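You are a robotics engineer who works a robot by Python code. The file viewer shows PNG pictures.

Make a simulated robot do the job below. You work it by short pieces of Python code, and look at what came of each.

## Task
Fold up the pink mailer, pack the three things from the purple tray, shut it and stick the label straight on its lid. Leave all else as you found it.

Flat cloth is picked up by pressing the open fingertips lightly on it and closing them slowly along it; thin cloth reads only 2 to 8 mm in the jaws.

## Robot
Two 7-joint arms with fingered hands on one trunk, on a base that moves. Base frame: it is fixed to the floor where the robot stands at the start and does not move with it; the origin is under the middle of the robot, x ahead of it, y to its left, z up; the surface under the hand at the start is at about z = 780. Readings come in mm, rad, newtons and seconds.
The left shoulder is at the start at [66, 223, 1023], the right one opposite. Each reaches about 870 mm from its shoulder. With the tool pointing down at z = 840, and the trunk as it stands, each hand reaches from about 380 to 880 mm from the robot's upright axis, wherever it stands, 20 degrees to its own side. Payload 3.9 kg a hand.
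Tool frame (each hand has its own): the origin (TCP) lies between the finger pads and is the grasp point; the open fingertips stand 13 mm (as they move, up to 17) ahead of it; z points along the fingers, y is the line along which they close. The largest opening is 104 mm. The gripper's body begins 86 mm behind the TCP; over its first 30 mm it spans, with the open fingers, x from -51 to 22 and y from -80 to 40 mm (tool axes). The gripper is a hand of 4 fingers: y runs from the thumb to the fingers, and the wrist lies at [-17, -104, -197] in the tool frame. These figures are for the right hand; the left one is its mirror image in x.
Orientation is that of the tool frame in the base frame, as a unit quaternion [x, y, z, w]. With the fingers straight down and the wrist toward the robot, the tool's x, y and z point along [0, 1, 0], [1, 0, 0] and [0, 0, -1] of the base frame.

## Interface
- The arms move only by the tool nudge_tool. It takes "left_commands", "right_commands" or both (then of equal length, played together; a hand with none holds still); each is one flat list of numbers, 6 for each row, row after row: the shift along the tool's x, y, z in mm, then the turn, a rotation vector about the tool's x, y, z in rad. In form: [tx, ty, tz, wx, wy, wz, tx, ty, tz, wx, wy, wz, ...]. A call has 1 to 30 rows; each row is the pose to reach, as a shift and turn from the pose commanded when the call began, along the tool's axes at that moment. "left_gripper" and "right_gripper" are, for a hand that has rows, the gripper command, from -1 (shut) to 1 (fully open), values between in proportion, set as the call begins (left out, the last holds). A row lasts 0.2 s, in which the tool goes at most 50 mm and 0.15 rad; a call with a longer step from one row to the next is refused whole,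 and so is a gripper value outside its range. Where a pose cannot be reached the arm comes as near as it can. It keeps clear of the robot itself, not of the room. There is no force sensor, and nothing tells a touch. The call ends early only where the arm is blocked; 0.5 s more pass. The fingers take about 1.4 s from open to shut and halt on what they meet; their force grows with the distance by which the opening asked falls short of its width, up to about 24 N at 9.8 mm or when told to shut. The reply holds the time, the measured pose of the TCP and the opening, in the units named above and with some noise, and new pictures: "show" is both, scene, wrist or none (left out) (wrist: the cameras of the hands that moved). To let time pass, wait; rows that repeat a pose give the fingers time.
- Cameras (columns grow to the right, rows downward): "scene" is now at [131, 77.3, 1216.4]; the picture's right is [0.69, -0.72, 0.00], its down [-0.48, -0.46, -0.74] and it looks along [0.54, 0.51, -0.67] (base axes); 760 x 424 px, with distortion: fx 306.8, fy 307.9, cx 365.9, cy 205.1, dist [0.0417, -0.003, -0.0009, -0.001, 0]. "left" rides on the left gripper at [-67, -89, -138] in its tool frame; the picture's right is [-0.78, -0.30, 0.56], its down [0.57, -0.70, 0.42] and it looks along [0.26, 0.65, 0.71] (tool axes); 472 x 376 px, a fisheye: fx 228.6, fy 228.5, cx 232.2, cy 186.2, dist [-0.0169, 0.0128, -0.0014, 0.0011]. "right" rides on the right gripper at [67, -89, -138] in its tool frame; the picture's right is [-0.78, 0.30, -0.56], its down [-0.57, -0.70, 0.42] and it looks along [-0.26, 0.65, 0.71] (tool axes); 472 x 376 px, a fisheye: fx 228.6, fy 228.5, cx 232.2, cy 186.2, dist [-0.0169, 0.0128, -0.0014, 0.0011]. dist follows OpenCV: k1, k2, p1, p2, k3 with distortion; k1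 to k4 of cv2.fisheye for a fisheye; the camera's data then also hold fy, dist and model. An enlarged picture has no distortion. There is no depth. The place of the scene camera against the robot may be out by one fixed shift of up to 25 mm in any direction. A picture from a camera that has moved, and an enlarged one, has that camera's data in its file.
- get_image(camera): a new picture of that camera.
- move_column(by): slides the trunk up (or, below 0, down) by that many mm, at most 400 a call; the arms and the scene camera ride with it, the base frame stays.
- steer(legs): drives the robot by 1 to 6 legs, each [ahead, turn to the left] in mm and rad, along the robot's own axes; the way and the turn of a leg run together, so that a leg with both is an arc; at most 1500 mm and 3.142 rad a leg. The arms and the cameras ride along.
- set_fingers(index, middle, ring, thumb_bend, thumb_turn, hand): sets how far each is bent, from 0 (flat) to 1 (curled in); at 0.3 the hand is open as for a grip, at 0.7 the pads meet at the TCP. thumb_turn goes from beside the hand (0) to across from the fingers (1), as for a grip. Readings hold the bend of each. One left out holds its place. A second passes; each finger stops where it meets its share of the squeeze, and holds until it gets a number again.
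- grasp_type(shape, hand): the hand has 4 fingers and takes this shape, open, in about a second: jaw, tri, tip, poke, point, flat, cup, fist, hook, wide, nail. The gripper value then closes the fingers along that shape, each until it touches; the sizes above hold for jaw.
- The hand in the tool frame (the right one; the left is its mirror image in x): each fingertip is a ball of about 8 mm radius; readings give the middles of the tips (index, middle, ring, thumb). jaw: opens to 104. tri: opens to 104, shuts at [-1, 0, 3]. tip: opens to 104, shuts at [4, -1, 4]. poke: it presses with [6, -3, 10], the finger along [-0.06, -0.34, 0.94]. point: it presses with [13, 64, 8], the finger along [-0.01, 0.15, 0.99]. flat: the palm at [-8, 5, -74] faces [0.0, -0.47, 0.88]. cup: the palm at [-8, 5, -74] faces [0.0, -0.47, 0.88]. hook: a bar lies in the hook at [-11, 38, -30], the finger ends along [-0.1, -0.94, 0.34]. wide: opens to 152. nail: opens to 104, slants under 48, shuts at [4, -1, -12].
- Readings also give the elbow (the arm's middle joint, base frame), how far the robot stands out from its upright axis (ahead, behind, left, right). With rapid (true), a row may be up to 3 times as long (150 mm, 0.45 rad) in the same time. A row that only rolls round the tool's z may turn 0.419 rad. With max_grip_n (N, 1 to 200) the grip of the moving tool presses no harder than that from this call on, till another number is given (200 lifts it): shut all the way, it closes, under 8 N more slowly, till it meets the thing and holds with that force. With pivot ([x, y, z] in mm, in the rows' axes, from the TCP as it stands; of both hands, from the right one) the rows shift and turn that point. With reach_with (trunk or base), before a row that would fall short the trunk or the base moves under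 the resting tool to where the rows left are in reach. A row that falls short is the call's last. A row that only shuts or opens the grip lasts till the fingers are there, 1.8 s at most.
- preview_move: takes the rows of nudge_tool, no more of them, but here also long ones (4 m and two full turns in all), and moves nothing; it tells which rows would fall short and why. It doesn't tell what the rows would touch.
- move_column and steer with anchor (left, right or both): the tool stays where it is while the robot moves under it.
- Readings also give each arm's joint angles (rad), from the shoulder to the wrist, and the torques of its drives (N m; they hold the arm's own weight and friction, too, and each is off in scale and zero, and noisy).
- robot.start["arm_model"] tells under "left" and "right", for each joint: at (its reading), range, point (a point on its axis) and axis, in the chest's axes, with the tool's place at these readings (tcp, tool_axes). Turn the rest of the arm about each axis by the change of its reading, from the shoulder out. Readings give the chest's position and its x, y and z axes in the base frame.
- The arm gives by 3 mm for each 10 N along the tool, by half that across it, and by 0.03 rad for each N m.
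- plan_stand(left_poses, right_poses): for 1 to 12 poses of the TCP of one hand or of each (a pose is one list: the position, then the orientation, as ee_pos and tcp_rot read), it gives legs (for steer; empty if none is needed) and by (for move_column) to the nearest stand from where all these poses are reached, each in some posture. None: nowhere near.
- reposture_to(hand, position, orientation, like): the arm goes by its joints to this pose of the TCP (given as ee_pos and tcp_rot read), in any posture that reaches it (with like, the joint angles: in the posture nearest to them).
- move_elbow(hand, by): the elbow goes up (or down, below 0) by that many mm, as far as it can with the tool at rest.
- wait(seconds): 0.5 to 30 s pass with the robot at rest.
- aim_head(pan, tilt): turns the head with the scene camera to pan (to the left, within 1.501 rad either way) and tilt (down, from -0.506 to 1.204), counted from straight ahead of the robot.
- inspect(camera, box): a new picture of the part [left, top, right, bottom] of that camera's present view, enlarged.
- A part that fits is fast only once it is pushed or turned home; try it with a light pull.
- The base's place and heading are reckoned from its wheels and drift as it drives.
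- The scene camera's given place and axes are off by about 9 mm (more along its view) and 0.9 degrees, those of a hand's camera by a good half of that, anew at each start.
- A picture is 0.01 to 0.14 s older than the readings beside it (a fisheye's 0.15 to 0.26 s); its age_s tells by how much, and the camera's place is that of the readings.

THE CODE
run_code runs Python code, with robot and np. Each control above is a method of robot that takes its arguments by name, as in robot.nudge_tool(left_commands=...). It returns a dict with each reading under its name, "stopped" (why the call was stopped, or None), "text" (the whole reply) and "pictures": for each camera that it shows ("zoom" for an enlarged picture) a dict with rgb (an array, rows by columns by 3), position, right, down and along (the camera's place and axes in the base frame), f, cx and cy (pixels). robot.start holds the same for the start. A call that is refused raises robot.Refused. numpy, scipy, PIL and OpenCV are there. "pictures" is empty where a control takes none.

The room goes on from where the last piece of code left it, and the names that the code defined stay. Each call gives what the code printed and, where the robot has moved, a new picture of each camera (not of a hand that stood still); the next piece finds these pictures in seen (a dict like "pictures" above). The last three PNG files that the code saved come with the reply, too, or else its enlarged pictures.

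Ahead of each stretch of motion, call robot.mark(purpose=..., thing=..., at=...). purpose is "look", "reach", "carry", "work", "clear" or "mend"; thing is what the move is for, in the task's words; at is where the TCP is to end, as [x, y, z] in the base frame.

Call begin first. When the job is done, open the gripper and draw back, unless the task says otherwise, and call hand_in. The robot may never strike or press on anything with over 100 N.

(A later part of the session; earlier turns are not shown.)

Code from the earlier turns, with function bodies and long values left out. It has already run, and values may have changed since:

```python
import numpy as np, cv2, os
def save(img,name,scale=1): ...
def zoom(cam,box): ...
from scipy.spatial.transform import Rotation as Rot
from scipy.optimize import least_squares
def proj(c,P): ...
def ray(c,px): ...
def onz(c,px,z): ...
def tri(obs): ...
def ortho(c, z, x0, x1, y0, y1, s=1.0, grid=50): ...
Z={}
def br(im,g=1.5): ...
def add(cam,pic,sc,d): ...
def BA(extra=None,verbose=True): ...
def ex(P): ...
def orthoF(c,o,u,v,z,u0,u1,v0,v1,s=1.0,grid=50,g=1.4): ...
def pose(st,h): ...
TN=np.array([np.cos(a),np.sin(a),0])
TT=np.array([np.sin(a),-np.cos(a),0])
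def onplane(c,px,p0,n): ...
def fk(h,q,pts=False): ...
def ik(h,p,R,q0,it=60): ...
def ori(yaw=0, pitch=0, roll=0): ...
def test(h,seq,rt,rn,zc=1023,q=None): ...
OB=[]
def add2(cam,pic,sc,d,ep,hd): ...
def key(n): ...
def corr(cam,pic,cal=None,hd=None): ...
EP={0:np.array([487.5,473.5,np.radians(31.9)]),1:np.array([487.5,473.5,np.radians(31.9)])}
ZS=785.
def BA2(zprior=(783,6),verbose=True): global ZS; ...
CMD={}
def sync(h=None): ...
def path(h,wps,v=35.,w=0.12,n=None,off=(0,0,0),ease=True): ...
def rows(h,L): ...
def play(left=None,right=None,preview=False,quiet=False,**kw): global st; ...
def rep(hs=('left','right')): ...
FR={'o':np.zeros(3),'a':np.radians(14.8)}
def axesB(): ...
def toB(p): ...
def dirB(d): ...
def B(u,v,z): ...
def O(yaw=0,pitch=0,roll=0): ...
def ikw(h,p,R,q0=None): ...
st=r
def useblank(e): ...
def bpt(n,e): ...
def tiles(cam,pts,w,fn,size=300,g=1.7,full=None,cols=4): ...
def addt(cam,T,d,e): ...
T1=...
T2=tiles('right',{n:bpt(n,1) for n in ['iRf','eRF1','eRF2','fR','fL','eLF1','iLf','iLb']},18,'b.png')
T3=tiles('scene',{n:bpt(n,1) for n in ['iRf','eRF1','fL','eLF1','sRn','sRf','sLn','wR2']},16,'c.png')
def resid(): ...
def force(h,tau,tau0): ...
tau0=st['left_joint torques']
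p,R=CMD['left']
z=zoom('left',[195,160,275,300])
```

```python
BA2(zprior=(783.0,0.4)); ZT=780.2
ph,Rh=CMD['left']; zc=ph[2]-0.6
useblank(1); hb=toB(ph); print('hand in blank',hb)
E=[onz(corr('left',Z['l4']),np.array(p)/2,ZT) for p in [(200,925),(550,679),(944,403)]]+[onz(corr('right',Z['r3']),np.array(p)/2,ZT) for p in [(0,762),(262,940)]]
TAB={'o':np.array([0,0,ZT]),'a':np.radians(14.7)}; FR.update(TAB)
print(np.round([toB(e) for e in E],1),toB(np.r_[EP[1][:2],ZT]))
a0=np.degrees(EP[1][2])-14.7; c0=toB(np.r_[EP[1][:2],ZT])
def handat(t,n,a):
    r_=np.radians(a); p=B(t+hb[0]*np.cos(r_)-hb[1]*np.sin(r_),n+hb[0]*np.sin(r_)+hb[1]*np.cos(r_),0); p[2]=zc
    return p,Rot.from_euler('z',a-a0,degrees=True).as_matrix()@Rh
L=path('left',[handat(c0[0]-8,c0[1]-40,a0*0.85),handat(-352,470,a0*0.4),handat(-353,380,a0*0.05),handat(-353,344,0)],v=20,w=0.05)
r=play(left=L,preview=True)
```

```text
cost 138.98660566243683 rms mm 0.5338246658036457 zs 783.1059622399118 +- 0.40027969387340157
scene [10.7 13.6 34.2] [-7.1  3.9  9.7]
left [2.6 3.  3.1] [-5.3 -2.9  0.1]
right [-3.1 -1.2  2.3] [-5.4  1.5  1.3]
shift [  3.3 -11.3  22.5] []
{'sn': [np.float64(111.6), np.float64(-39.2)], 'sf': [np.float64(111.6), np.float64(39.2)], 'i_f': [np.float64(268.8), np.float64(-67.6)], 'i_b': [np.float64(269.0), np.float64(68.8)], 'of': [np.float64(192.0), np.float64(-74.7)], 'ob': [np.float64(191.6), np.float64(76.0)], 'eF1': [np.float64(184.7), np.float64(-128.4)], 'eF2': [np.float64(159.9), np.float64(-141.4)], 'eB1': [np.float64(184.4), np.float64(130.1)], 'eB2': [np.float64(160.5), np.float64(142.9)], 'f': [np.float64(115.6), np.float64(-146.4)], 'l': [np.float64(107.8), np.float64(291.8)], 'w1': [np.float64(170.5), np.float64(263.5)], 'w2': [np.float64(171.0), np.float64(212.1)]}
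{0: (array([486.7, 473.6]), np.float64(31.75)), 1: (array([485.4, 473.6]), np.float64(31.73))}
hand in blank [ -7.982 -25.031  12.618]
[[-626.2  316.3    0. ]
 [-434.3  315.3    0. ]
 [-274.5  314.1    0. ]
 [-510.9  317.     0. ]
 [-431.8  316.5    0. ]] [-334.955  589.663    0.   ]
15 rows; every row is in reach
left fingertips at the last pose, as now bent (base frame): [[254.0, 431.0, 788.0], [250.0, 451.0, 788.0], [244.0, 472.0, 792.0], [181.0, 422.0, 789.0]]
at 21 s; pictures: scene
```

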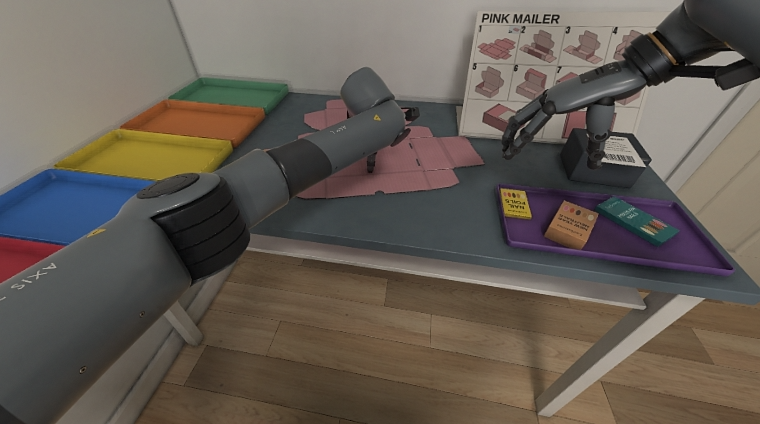

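```python
r=play(left=L)
z=zoom('scene',[170,110,540,300]); save(br(z['rgb'],1.5),'a.png',1.5); Z['cur']=z
```

```text
left tcp [-361.8  319.1   12.2] meas-cmd [-0.8  0.2  0.3] rot [ 0.002 -0.006 -0.003] gap 59.2 elbow [-663.   12.  151.] q [ 0.79  0.99 -0.91  2.16  0.63 -1.42  1.2 ]
   tips [[-351.5, 356.5, 8.2], [-373.0, 356.2, 8.0], [-393.8, 356.3, 12.3], [-362.6, 281.8, 9.2]] bend [0.48, 0.47, 0.48, 0.47, 1.0] tau [14.69, 3.18, 5.93, 3.74, -1.27, 0.15, -0.01]
at 25 s; pictures: scene, left, a.png
```

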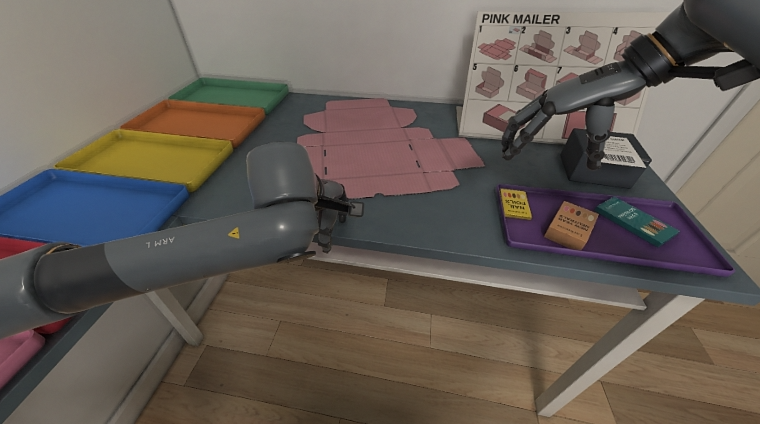

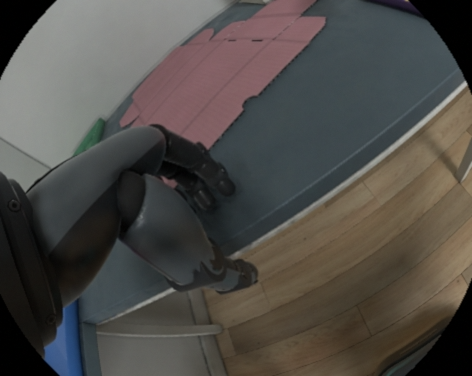

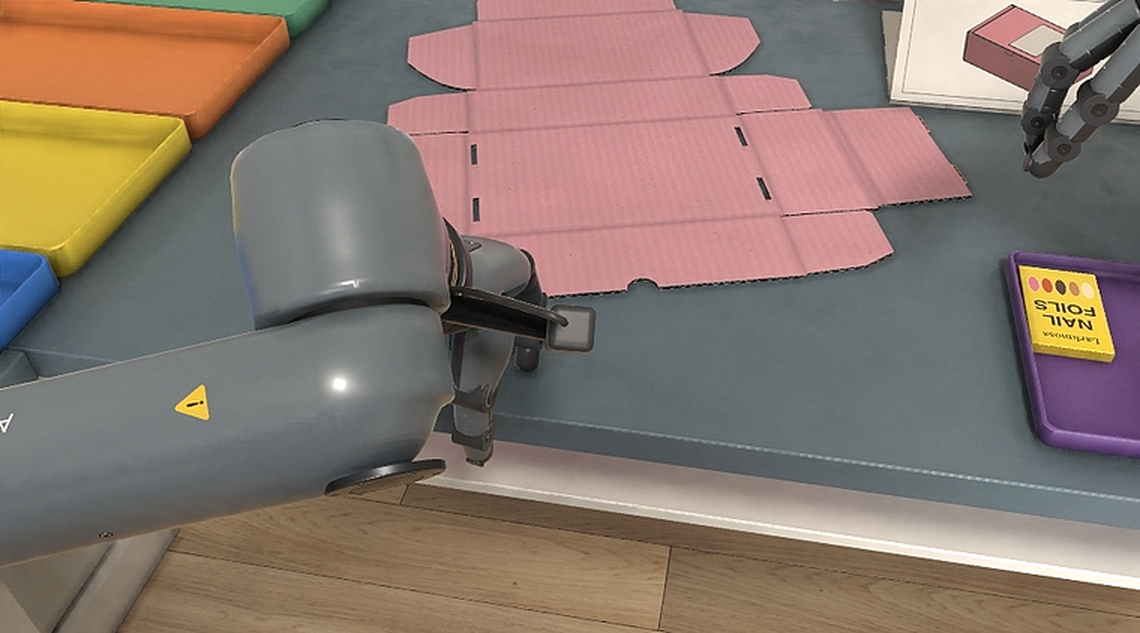

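```python
T3=tiles('scene',{n:bpt(n,1) for n in ['iRf','eRF1','sRn','sRf','sLn','wR2','wL2','lR']},16,'a.png')
z=zoom('scene',[450,120,490,150]); z2=zoom('scene',[365,85,410,115])
save(np.vstack([br(z['rgb'],1.4),br(z2['rgb'],1.4)]),'b.png',1.2)
z=zoom('left',[200,150,260,220]); save(br(z['rgb'],2.2),'c.png',1.5)
```

```text
at 25 s; pictures: a.png, b.png, c.png
```

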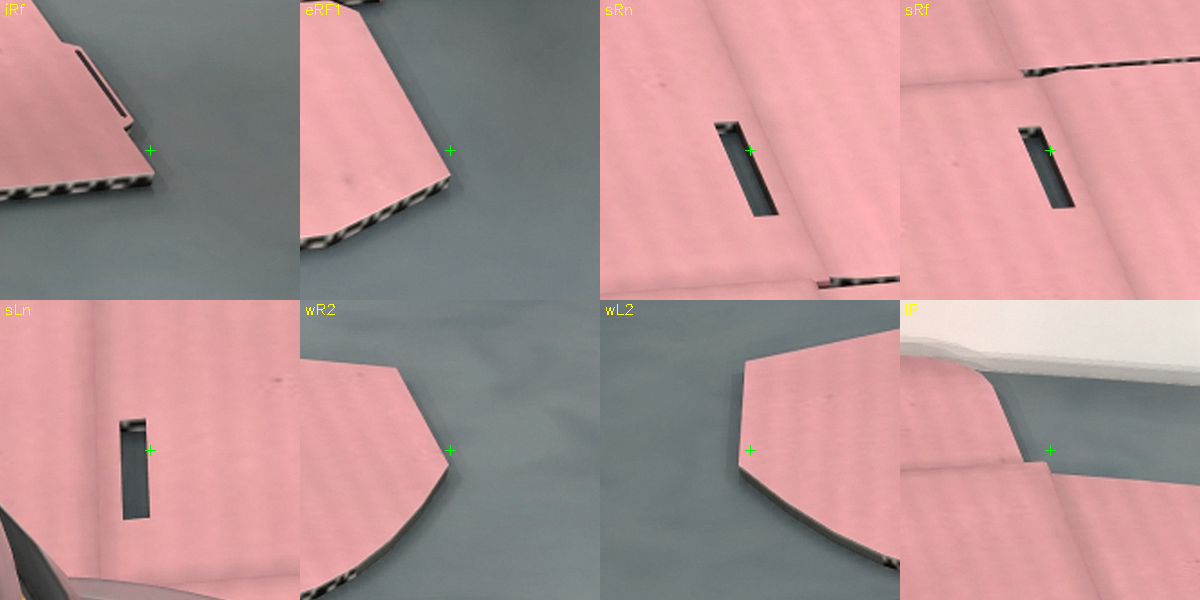

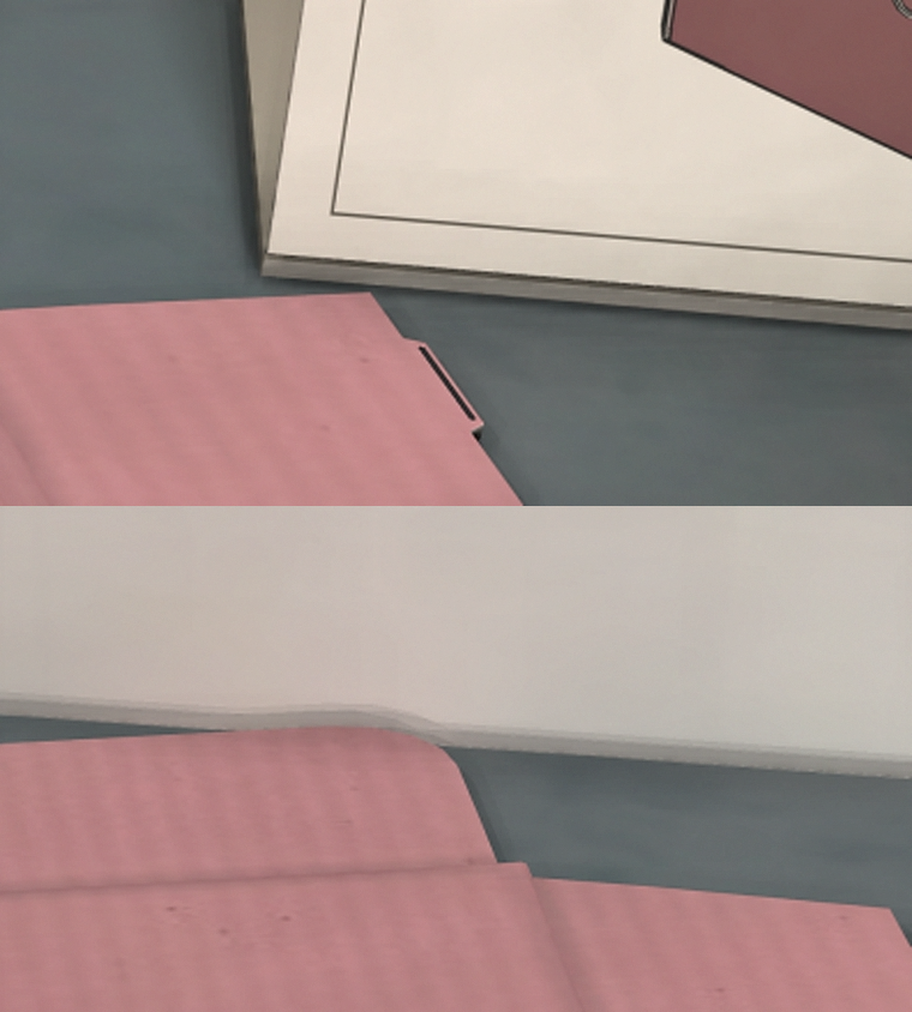

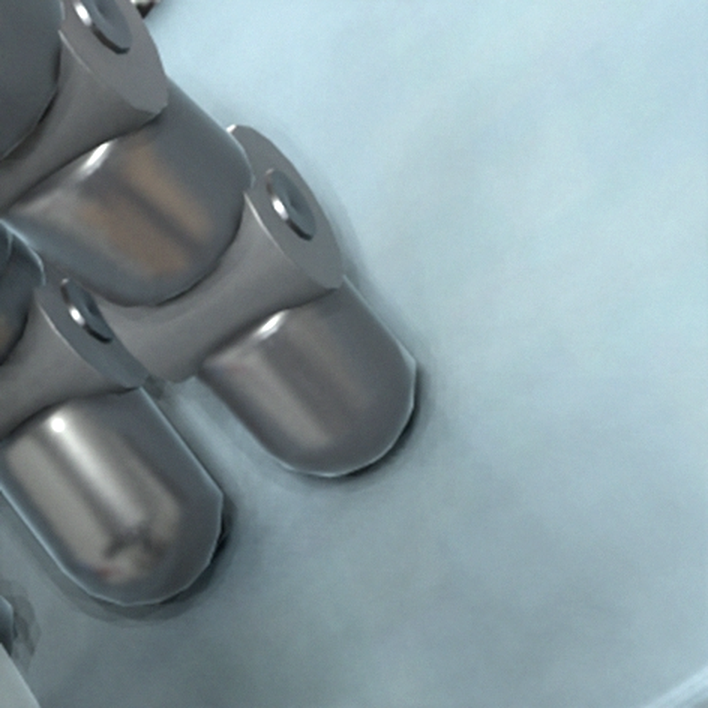

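```python
def fitblank(cam,T,d,e,e0):
    def res(x):
        EP[e]=x; r=[]
        for n,p in d.items():
            c=corr(cam,T[n][0]); Pw=bpt(n,e); r+=list((proj(c,Pw)-(np.array(p)+T[n][1]))/c['f']*np.linalg.norm(Pw-c['position']))
        return r
    s=least_squares(res,EP[e0].copy(),x_scale=[1,1,0.005]); EP[e]=s.x
    print('blank',np.round(s.x[:2],1),round(np.degrees(s.x[2]),2),'rms',np.sqrt(np.mean(s.fun**2)).round(2))
fitblank('scene',T3,dict(iRf=(153,173),eRF1=(451,175),sRn=(746.5,169),sRf=(1046.5,167.5),sLn=(135,469.5),wR2=(449,465),wL2=(739,465),lR=(1046,462)),2,1)
def useblank(e): FR['o']=np.array([EP[e][0],EP[e][1],ZT]); FR['a']=EP[e][2]
useblank(2); p0=toB(CMD['left'][0]); print(p0)
robot.mark(purpose='mend',thing='pink mailer',at=list(np.round(B(-8,-25,15))))
L=path('left',[(B(p0[0]+15,p0[1]+35,35),O(-14)),(B(-25,-70,42),O(-2)),(B(-8,-25,20),O(0)),(B(-8,-25,6),O(0))],v=35)
r=play(left=L); print(force('left',st['left_joint torques'],tau0))
FR.update(TAB); ph,Rh=CMD['left']; zc=ph[2]; a0=np.degrees(EP[2][2])-14.7; c0=toB(np.r_[EP[2][:2],ZT])
robot.mark(purpose='carry',thing='pink mailer',at=list(np.round(B(-361,319,15))))
r=play(left=path('left',[handat(c0[0]-8,c0[1]-50,a0*0.8)],v=14,w=0.05))
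z=zoom('scene',[230,90,540,260]); save(br(z['rgb'],1.5),'a.png',1.5)
```

```text
blank [478.5 472.2] 31.67 rms 0.23
[-101.529 -244.751   11.924]
left tcp [ -9.6 -26.4  14.9] meas-cmd [-1.6 -1.4  8.9] rot [ 0.001 -0.002  0.   ] gap 58.0 elbow [-246. -401.  196.] q [ 1.32  0.32 -1.05  0.77  0.72 -1.18  1.04]
   tips [[1.2, 9.6, 10.3], [-20.9, 9.8, 11.3], [-41.7, 10.7, 15.1], [-10.4, -63.8, 12.0]] bend [0.48, 0.48, 0.48, 0.47, 1.0] tau [13.1, 1.94, 2.1, 2.04, 0.34, -0.22, -0.19]
[  1.2   1.7 -14.2]
left tcp [-345.4  508.2   15.1] meas-cmd [-0.1  1.7  9.1] rot [ 0.008 -0.003  0.005] gap 59.3 elbow [-528.  109.  172.] q [ 1.17  0.54 -1.02  1.23  0.66 -1.29  1.13]
   tips [[-345.1, 546.6, 11.4], [-364.7, 541.7, 12.3], [-385.4, 536.5, 15.4], [-335.3, 470.6, 11.8]] bend [0.48, 0.47, 0.48, 0.47, 1.0] tau [12.67, 2.54, 2.56, 1.89, 0.76, -0.83, -0.23]
at 29 s; pictures: scene, left, a.png
```

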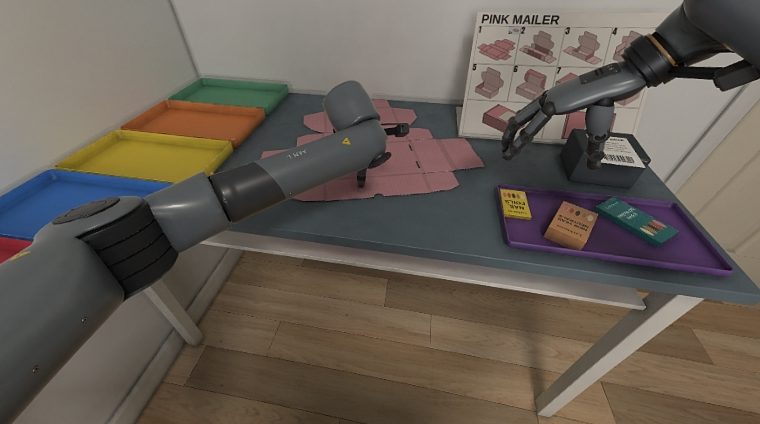

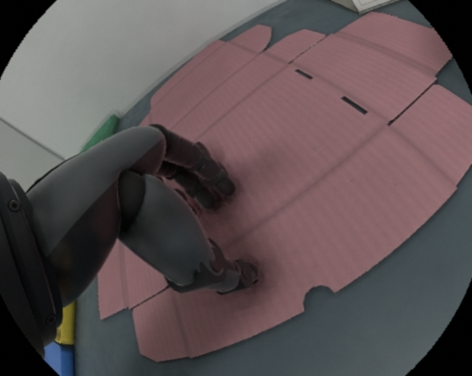

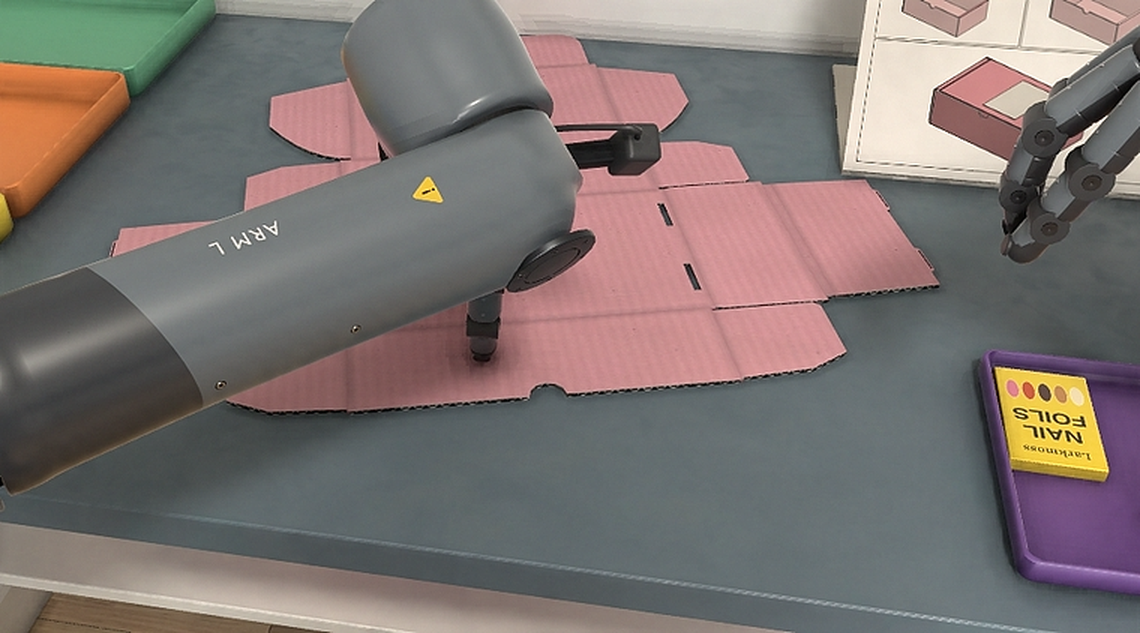

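```python
def tiptiles(lst,fn,w=12,size=420,g=2.3):
    ims=[]
    for cam,h,i in lst:
        full=robot.get_image(camera=cam)['pictures'][cam]
        p,R=pose(st,h); T=p+R@np.array(st[h+'_fingertips'][i]); q=proj(corr(cam,full),T); ww=w if cam=='scene' else 2.2*w
        z=zoom(cam,[int(q[0]-ww),int(q[1]-ww),int(q[0]+ww),int(q[1]+ww)]); cz=corr(cam,z); qq=proj(cz,T)
        x0,y0=np.round(qq).astype(int)-size//2
        im=cv2.warpAffine(br(z['rgb'],g),np.array([[1,0,-x0],[0,1,-y0]],float),(size,size))
        cv2.circle(im,(size//2,size//2),int(8*cz['f']/((T-cz['position'])@cz['along'])),(0,255,0),1)
        for k,col in enumerate([(255,0,0),(0,255,0),(0,128,255)]):
            e=proj(cz,T+5*R[:,k])-[x0,y0]; cv2.line(im,(size//2,size//2),tuple(int(a) for a in e),col,1)
        cv2.putText(im,f'{cam} {h} {i}',(4,14),0,0.5,(255,255,0),1); ims.append(im)
    while len(ims)%3: ims.append(np.zeros_like(ims[0]))
    save(np.vstack([np.hstack(ims[i:i+3]) for i in range(0,len(ims),3)]),fn)
tiptiles([('scene','right',0),('scene','right',3),('scene','left',3),('left','left',3),('left','left',0),('right','right',3)],'a.png')
T3=tiles('scene',{n:bpt(n,2) for n in ['iRf','eRF1','sRn','sRf','fL','wR2','wL2','lR']},16,'b.png')
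```

```text
at 29 s; pictures: a.png, b.png
```

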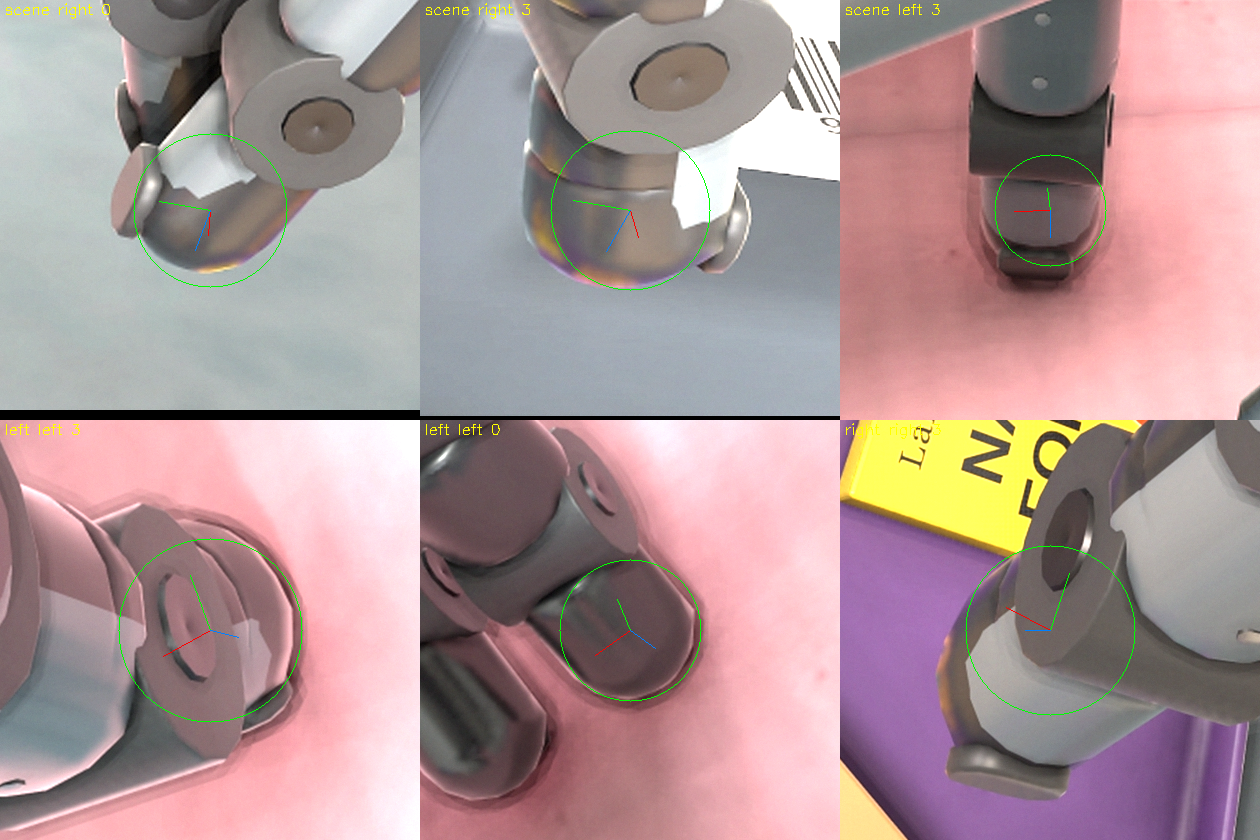

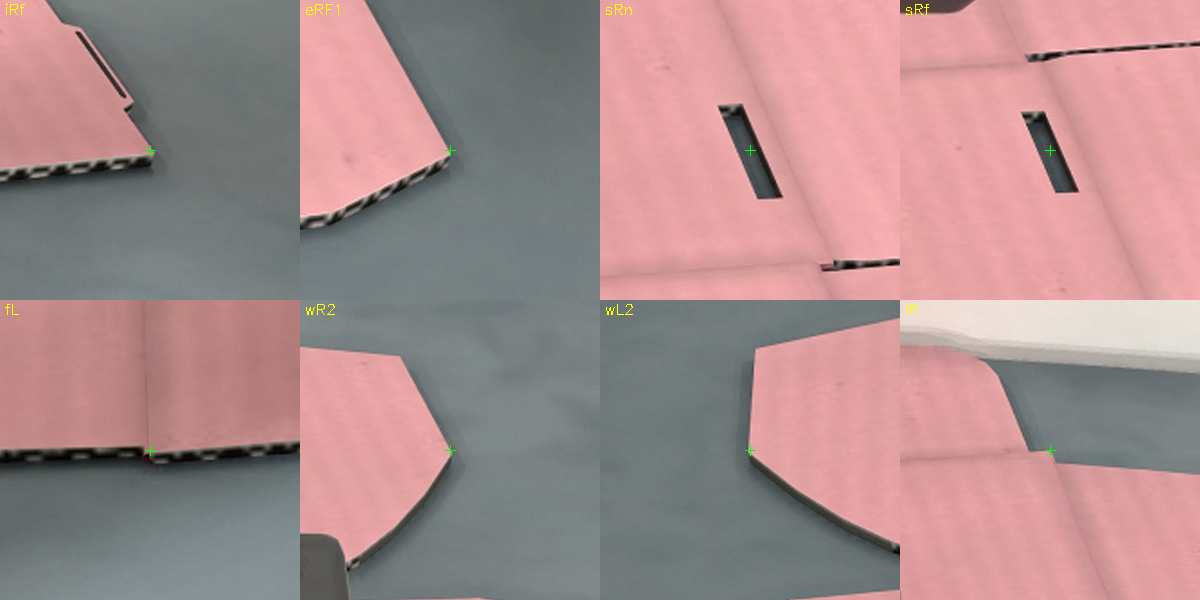

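```python
EP[2][:2]+=[-0.5,-0.2]; useblank(2); p0=toB(CMD['left'][0]); print(p0)
robot.mark(purpose='reach',thing='pink mailer',at=list(np.round(B(-236,0,0))))
L=path('left',[(B(p0[0]-10,p0[1]+3,30),O(-4)),(B(-130,-30,48),O(-7)),(B(-236,0,35),O(-10))],v=40)
r=play(left=L,left_gripper=1.0,quiet=True)
r=robot.grasp_type(shape='wide',hand='left'); st=r; rep(['left']); print(st['left_fingertips'])
```

```text
[-31.606 -69.47    6.   ]
left tcp [-237.3    0.5   32.3] meas-cmd [-1.3  0.5 -2.7] rot [-0.003  0.001  0.002] gap 148.6 elbow [-431. -411.  191.] q [ 1.05  0.9  -0.86  1.23  0.94 -1.1   0.62]
   tips [[-208.5, 77.2, 45.3], [-234.5, 81.8, 43.2], [-260.5, 85.0, 45.4], [-251.2, -81.1, 46.5]] bend [0.15, 0.17, 0.16, 0.0, 0.96] tau [20.32, 6.39, 6.13, 3.45, -1.42, 0.39, 0.03]
[[-15.1, 80.4, -13.2], [11.3, 80.5, -11.1], [37.5, 79.2, -13.3], [-0.3, -82.8, -14.0]]
at 32 s; pictures: scene, left
```

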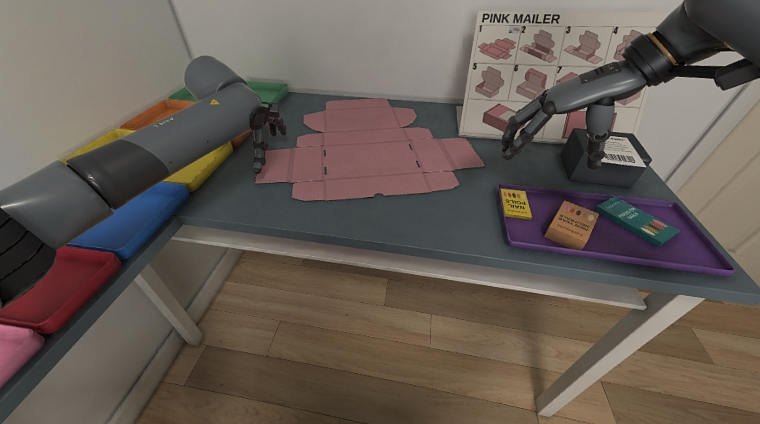

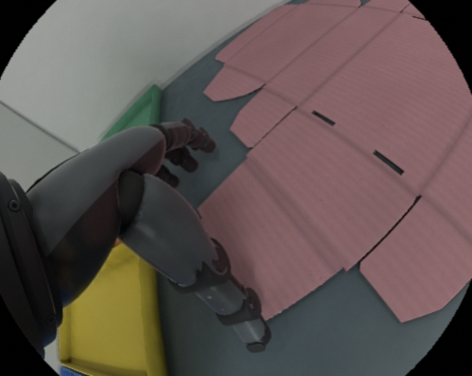

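```python
T1=tiles('left',{n:bpt(n,2) for n in ['oLb','oLf','eLF1','eLB1']},22,'a.png')
def tipsat(h,p,R): return np.round([toB(p+R@np.array(t)) for t in st[h+'_fingertips']],1)
print(tipsat('left',B(-234,2.3,-4),O(-7,-0.4,5)))
```

```text
[[-208.1   80.     8.4]
 [-234.4   83.4    8.6]
 [-260.3   85.2   13.1]
 [-242.6  -80.2    9.3]]
at 32 s; pictures: a.png
```

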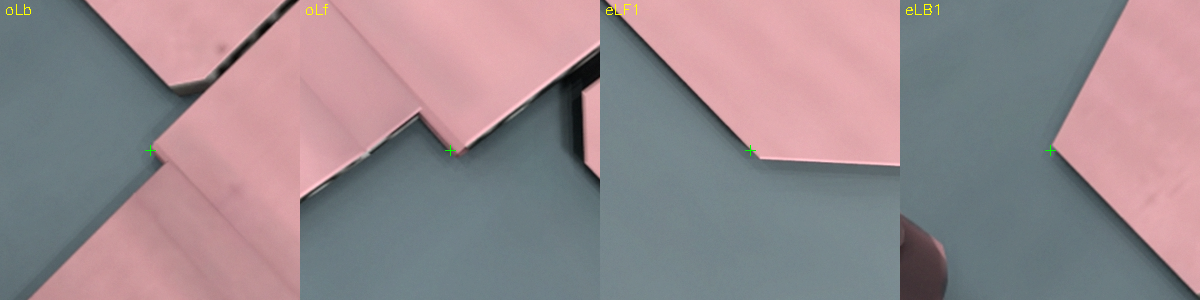

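```python
Rg=O(-7,-0.4,5)
r=play(left=path('left',[(B(-234,2.8,8),Rg),(B(-234,2.8,-7),Rg)],v=16))
r=play(left=[CMD['left']]*2,left_gripper=0.83); print(st['left_fingertips'])
z=zoom('left',[160,100,300,370]); save(br(z['rgb'],1.8),'a.png',2)
```

```text
left tcp [-234.8    4.2   -5.5] meas-cmd [-0.8  1.4  1.5] rot [-0.     0.003 -0.003] gap 152.0 elbow [-415. -409.  176.] q [ 1.03  0.83 -0.92  1.18  0.8  -1.09  0.71]
   tips [[-208.1, 85.2, 7.9], [-234.2, 89.0, 8.2], [-260.3, 90.7, 15.5], [-244.4, -80.0, 9.0]] bend [0.14, 0.15, 0.13, 0.0, 0.96] tau [20.32, 6.22, 5.34, 3.15, -1.38, 0.23, 0.01]
left tcp [-233.     3.    -3.3] meas-cmd [1.  0.2 3.7] rot [ 0.008 -0.    -0.   ] gap 141.1 elbow [-417. -409.  178.] q [ 1.04  0.83 -0.92  1.18  0.8  -1.09  0.72]
   tips [[-209.6, 75.9, 4.2], [-234.4, 80.0, 6.3], [-259.4, 83.2, 11.6], [-242.7, -73.5, 6.3]] bend [0.21, 0.21, 0.18, 0.0, 0.97] tau [16.58, 4.91, 4.07, 2.68, -0.75, -0.06, -0.08]
[[-13.7, 75.3, -7.6], [11.5, 76.4, -7.5], [37.0, 76.6, -10.6], [1.2, -76.9, -10.7]]
at 34 s; pictures: scene, left, a.png
```

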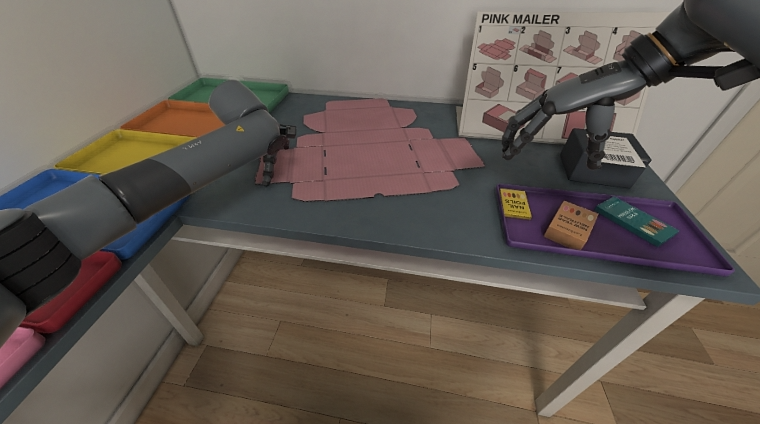

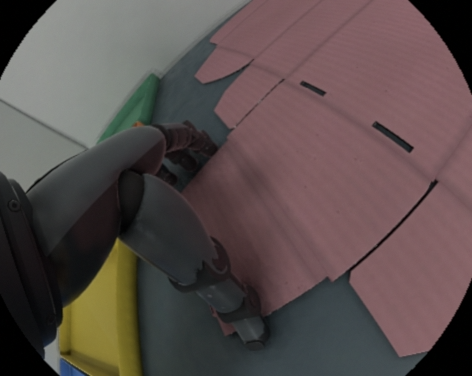

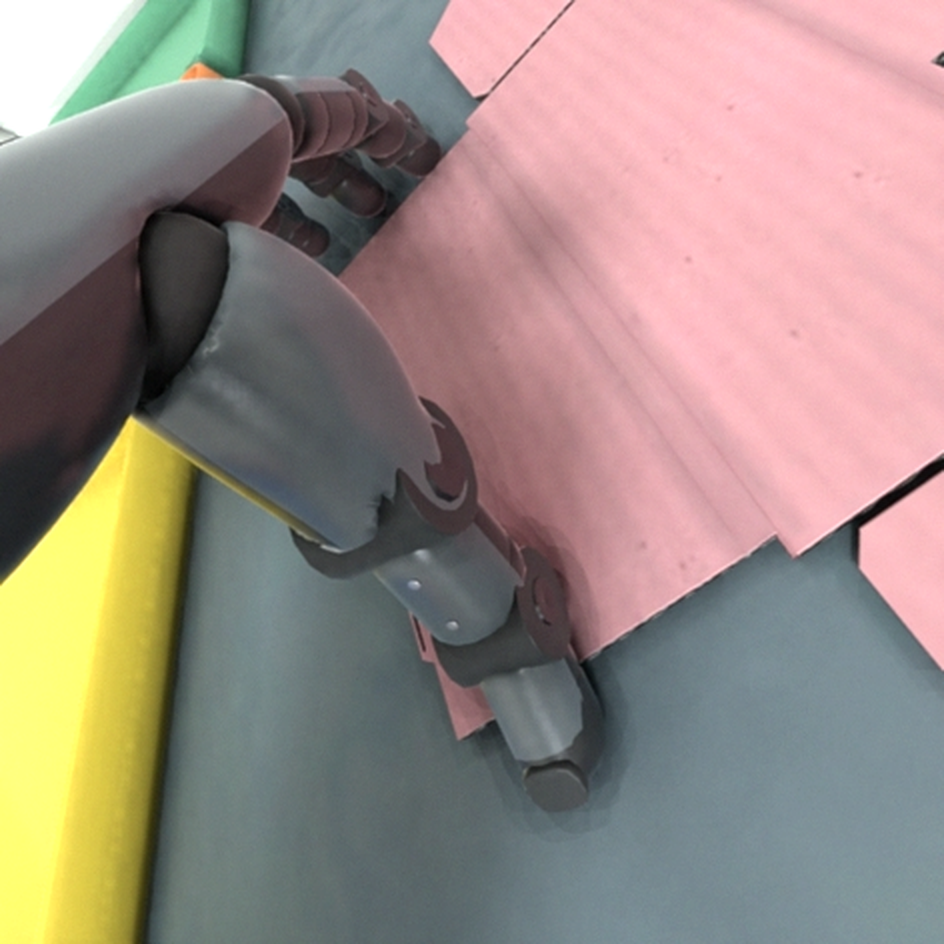

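```python
tiptiles([('left','left',0),('left','left',3),('scene','left',3)],'a.png',w=14)
```

```text
at 34 s; pictures: a.png
```

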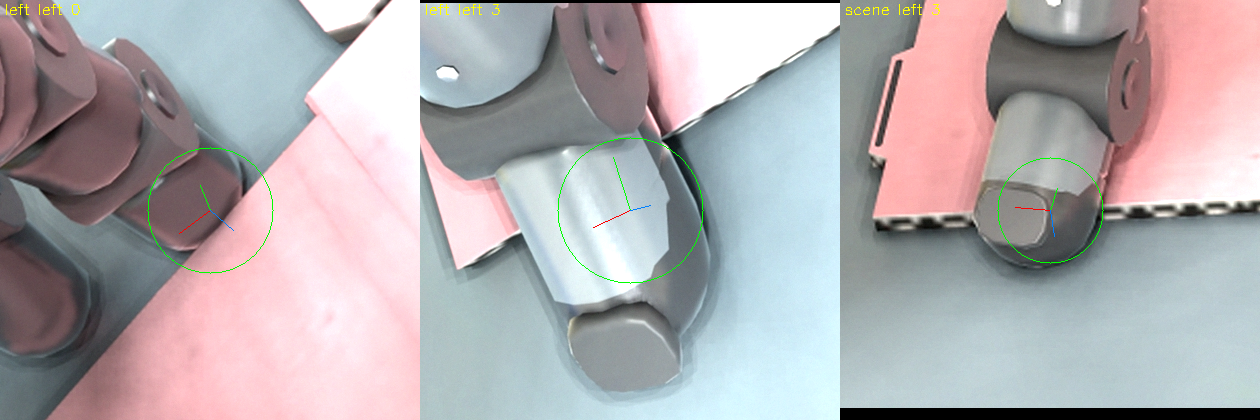

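```python
useblank(2); ph,Rh=CMD['left']; hb=toB(ph); zc=ph[2]
FR.update(TAB); a0=np.degrees(EP[2][2])-14.7; c0=toB(np.r_[EP[2][:2],ZT])
robot.mark(purpose='carry',thing='pink mailer',at=list(np.round(handat(-353,344,0)[0])))
r=play(left=path('left',[handat(c0[0]-8,c0[1]-50,a0*0.85)],v=12,w=0.04))
z=zoom('scene',[230,90,540,260]); save(br(z['rgb'],1.5),'a.png',1.5)
```

```text
left tcp [-570.8  478.2   -1.8] meas-cmd [-0.3  1.6  5.2] rot [0.01  0.    0.003] gap 138.4 elbow [-653.   33.  177.] q [ 0.93  0.99 -0.89  1.43  0.81 -1.09  0.75]
   tips [[-567.2, 554.9, 6.7], [-591.3, 553.5, 6.8], [-615.3, 541.7, 7.6], [-559.7, 400.1, 7.7]] bend [0.2, 0.2, 0.23, 0.0, 0.96] tau [14.35, 6.44, 5.01, 2.58, -0.69, -0.16, -0.09]
at 35 s; pictures: scene, left, a.png
```

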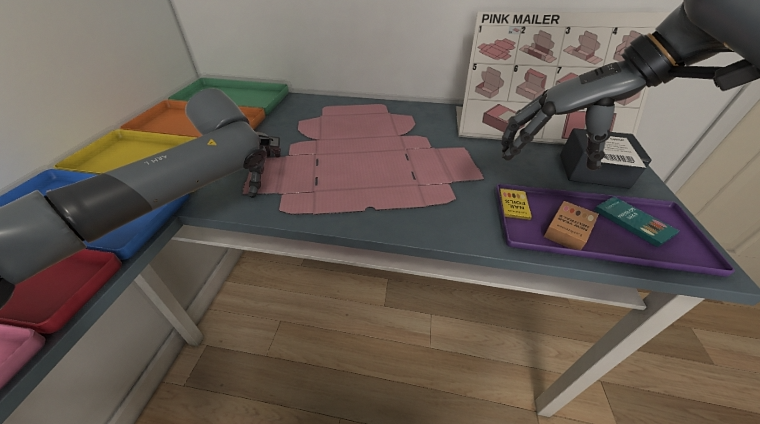

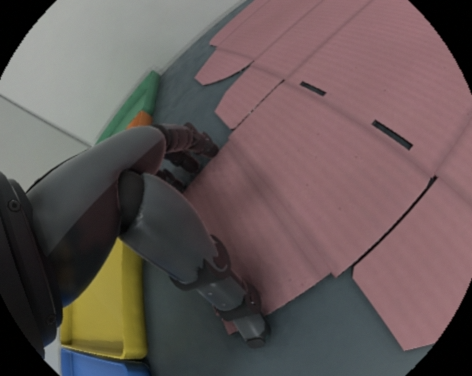

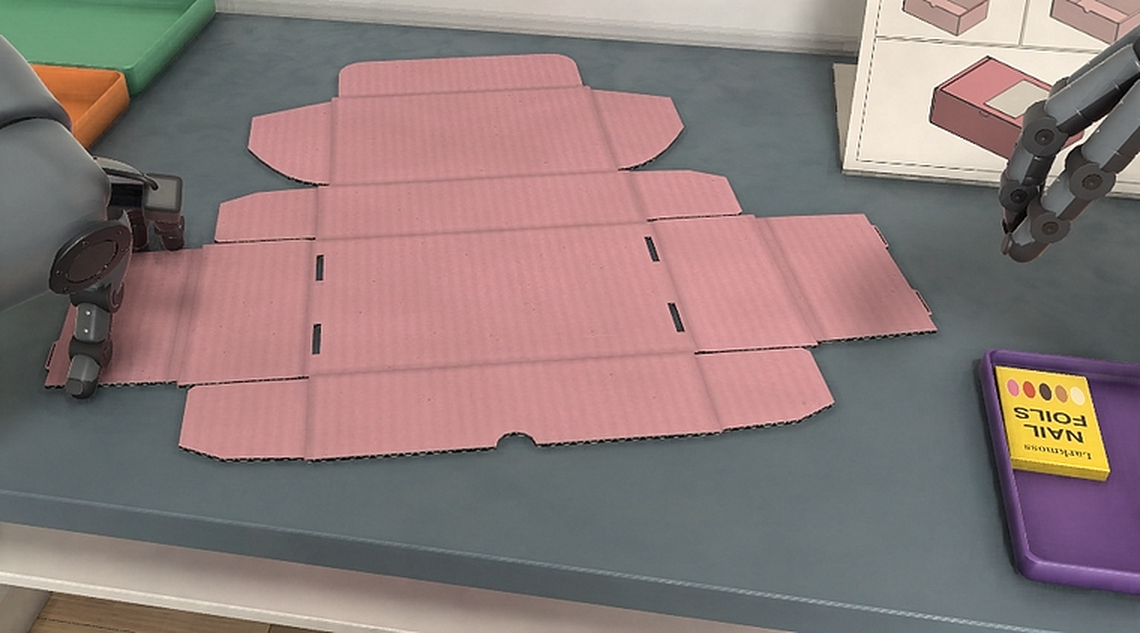

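```python
zc+=1.0
L=path('left',[handat(-351,460,a0*0.42),handat(-353,385,a0*0.08),handat(-353,344,-0.5)],v=16,w=0.04)
r=play(left=L)
z=zoom('scene',[170,130,540,340]); save(br(z['rgb'],1.5),'a.png',1.5)
EP[3]=np.r_[B(-353,344,0)[:2],FR['a']]
T3=tiles('scene',{n:bpt(n,3) for n in ['iRf','eRF1','sRn','sRf','iRb','wR2','wL2','lR']},22,'b.png')
```

```text
left tcp [-586.4  350.1   -2.7] meas-cmd [0.6 1.2 3.3] rot [ 0.013 -0.002  0.012] gap 139.2 elbow [-730.  -82.  224.] q [ 0.56  1.44 -0.74  1.98  0.95 -0.9   0.67]
   tips [[-563.0, 425.3, 7.1], [-588.0, 427.9, 7.4], [-613.6, 422.6, 6.9], [-595.6, 270.3, 6.5]] bend [0.19, 0.19, 0.23, 0.0, 0.96] tau [9.72, 7.07, 5.1, 1.53, -0.22, -0.21, -0.2]
at 38 s; pictures: scene, left, a.png, b.png
```

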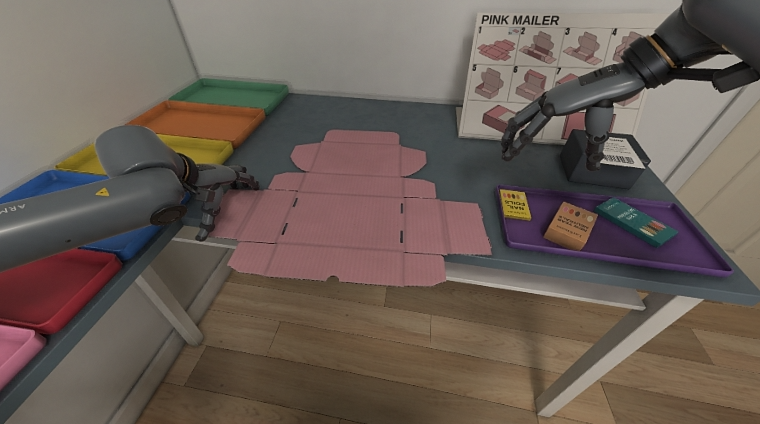

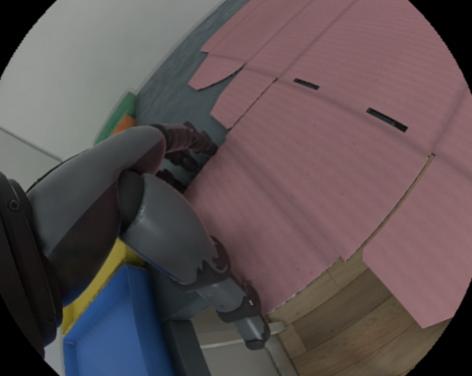

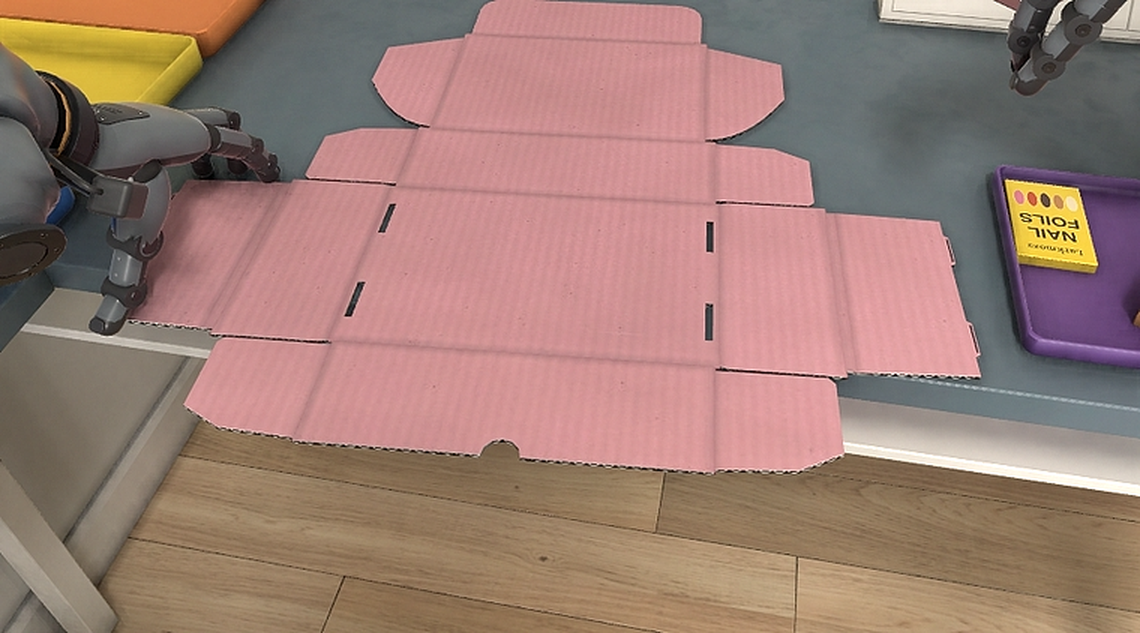

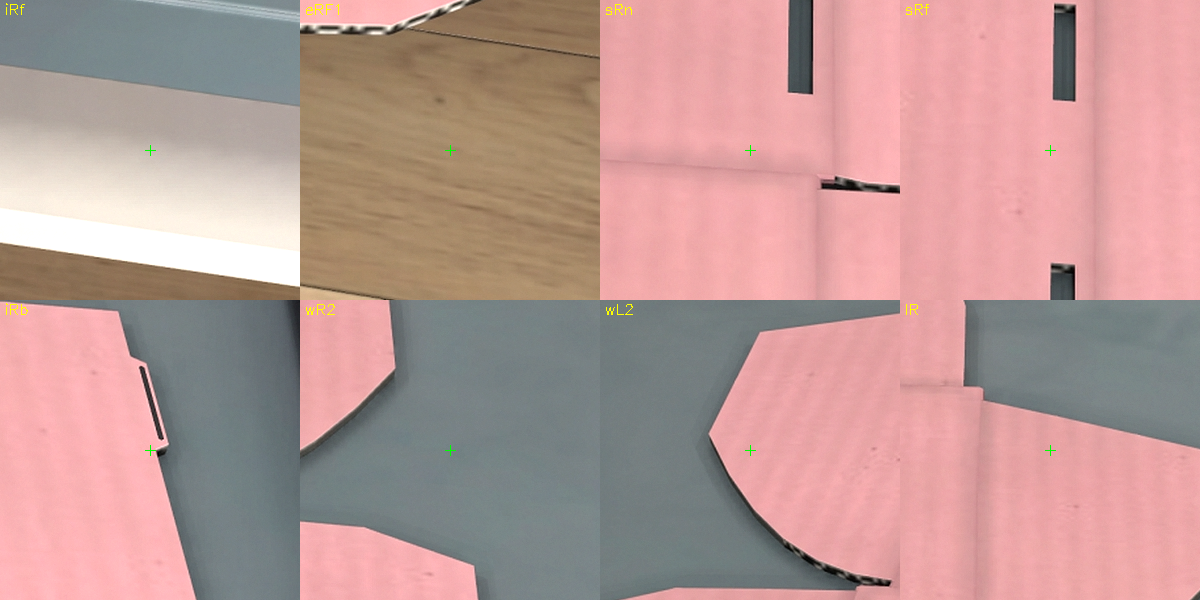

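```python
fitblank('scene',T3,dict(sRf=(1064.5,52),iRb=(119,311),wR2=(395,368),wL2=(709,433),lR=(983,387)),3,3)
FR.update(TAB); print(toB(np.r_[EP[3][:2],ZT]),np.degrees(EP[3][2])-14.7)
# fold model: flat coordinates (u,v) on the top face, z=0; hinge = (point, axis)
HU,HV=118.0,74.3; WT=148.0; LT=292.0
def mir(poly,s): return [(s*a,b) for a,b in poly]
PAN={'floor':(None,None,None,[(-HU,-HV),(HU,-HV),(HU,HV),(-HU,HV)]),
 'F':('floor',(0,-HV),(-1,0),[(-115.6,-HV),(-115.6,-146.4),(-10.5,-146.4),(-7,-138.5),(0,-136),(7,-138.5),(10.5,-146.4),(115.6,-146.4),(115.6,-HV)]),
 'Bk':('floor',(0,HV),(1,0),[(-115.6,HV),(-115.6,WT),(115.6,WT),(115.6,HV)]),
 'lid':('Bk',(0,WT),(1,0),[(-107.8,WT),(-107.8,LT),(107.8,LT),(107.8,WT)]),
 'tuck':('lid',(0,LT),(1,0),[(-102.5,LT),(-102.5,343),(-97,355),(-86,359),(86,359),(97,355),(102.5,343),(102.5,LT)])}
for s,k in [(1,'R'),(-1,'L')]:
    ax=(0,-s)
    PAN['eF'+k]=('F',(s*115.6,0),ax,mir([(115.6,-78),(180,-78),(184.6,-82),(184.6,-128.4),(159.9,-141.4),(115.6,-145)],s))
    PAN['eB'+k]=('Bk',(s*115.6,0),ax,mir([(115.6,79),(180,79),(184.6,83),(184.6,130),(160.4,143),(115.6,146.5)],s))
    PAN['o'+k]=('floor',(s*HU,0),ax,mir([(HU,-75.3),(191.8,-75.3),(191.8,75.8),(HU,75.8)],s))
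    PAN['t'+k]=('o'+k,(s*191.8,0),ax,mir([(191.8,-71),(199,-71),(199,71.5),(191.8,71.5)],s))
    PAN['i'+k]=('t'+k,(s*199,0),ax,mir([(199,-71),(268.9,-67.8),(268.9,-53),(272,-52),(272,-26),(268.9,-25),(268.9,25),(272,26),(272,52),(268.9,53),(268.9,68.6),(199,71.5)],s))
    PAN['w'+k]=('lid',(s*107.8,0),ax,mir([(107.8,150),(120,152),(135,161),(150,178),(171,212),(171,263.5),(107.8,286)],s))
BOX=dict(x=EP[3][0],y=EP[3][1],a=np.degrees(EP[3][2]),tilt=0.,piv=-30.,roll=0.,dz=0.)
for k in PAN:
    if k!='floor': BOX[k]=0.
def boxT(b):
    a=np.radians(b['a']); A=np.array([[np.sin(a),-np.cos(a),0],[np.cos(a),np.sin(a),0],[0,0,1]]).T
    Rt=Rot.from_euler('xy',[b['tilt'],b['roll']],degrees=True).as_matrix(); pv=np.array([0,b['piv'],-3.])
    T={'floor':(A@Rt,np.array([b['x'],b['y'],ZS+b['dz']])+A@(pv-Rt@pv))}
    for k,(par,hp,ax,_) in PAN.items():
        if par is None: continue
        Rp,tp=T[par]; Rk=Rot.from_rotvec(np.array([ax[0],ax[1],0.])*np.radians(b[k])).as_matrix(); h=np.array([hp[0],hp[1],0.])
        T[k]=(Rp@Rk,tp+Rp@(h-Rk@h))
    return T
def bp(k,u,v,z=0,b=None):
    R,t=boxT(b or BOX)[k]; return t+R@np.array([u,v,z],float)
def overlay(cam,pic,b=None,sc=1.5,g=1.5,tips=True):
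    c=corr(cam,pic); im=cv2.resize(br(pic['rgb'],g),None,fx=sc,fy=sc,interpolation=cv2.INTER_CUBIC); T=boxT(b or BOX)
    for k,(_,_,_,poly) in PAN.items():
        R,t=T[k]; Q=np.array([(a,b_,0) for a,b_ in poly+[poly[0]]],float)
        Q=np.vstack([np.linspace(Q[i],Q[i+1],8) for i in range(len(Q)-1)])@R.T+t
        ok=(Q-c['position'])@c['along']>20
        if not ok.all(): continue
        q=(proj(c,Q)+0.5)*sc-0.5
        cv2.polylines(im,[np.round(np.clip(q,-5000,5000)*8).astype(np.int32)],False,(0,255,0),1,cv2.LINE_AA,3)
    return im
def useBox(): FR['o']=np.array([BOX['x'],BOX['y'],ZT]); FR['a']=np.radians(BOX['a'])
Z['cur']=zoom('scene',[200,115,520,300]); save(overlay('scene',Z['cur']),'a.png')
```

```text
blank [264.6 430. ] 19.56 rms 0.26
[-348.793  365.027    0.   ] 4.85825242912869
at 38 s; pictures: a.png
```

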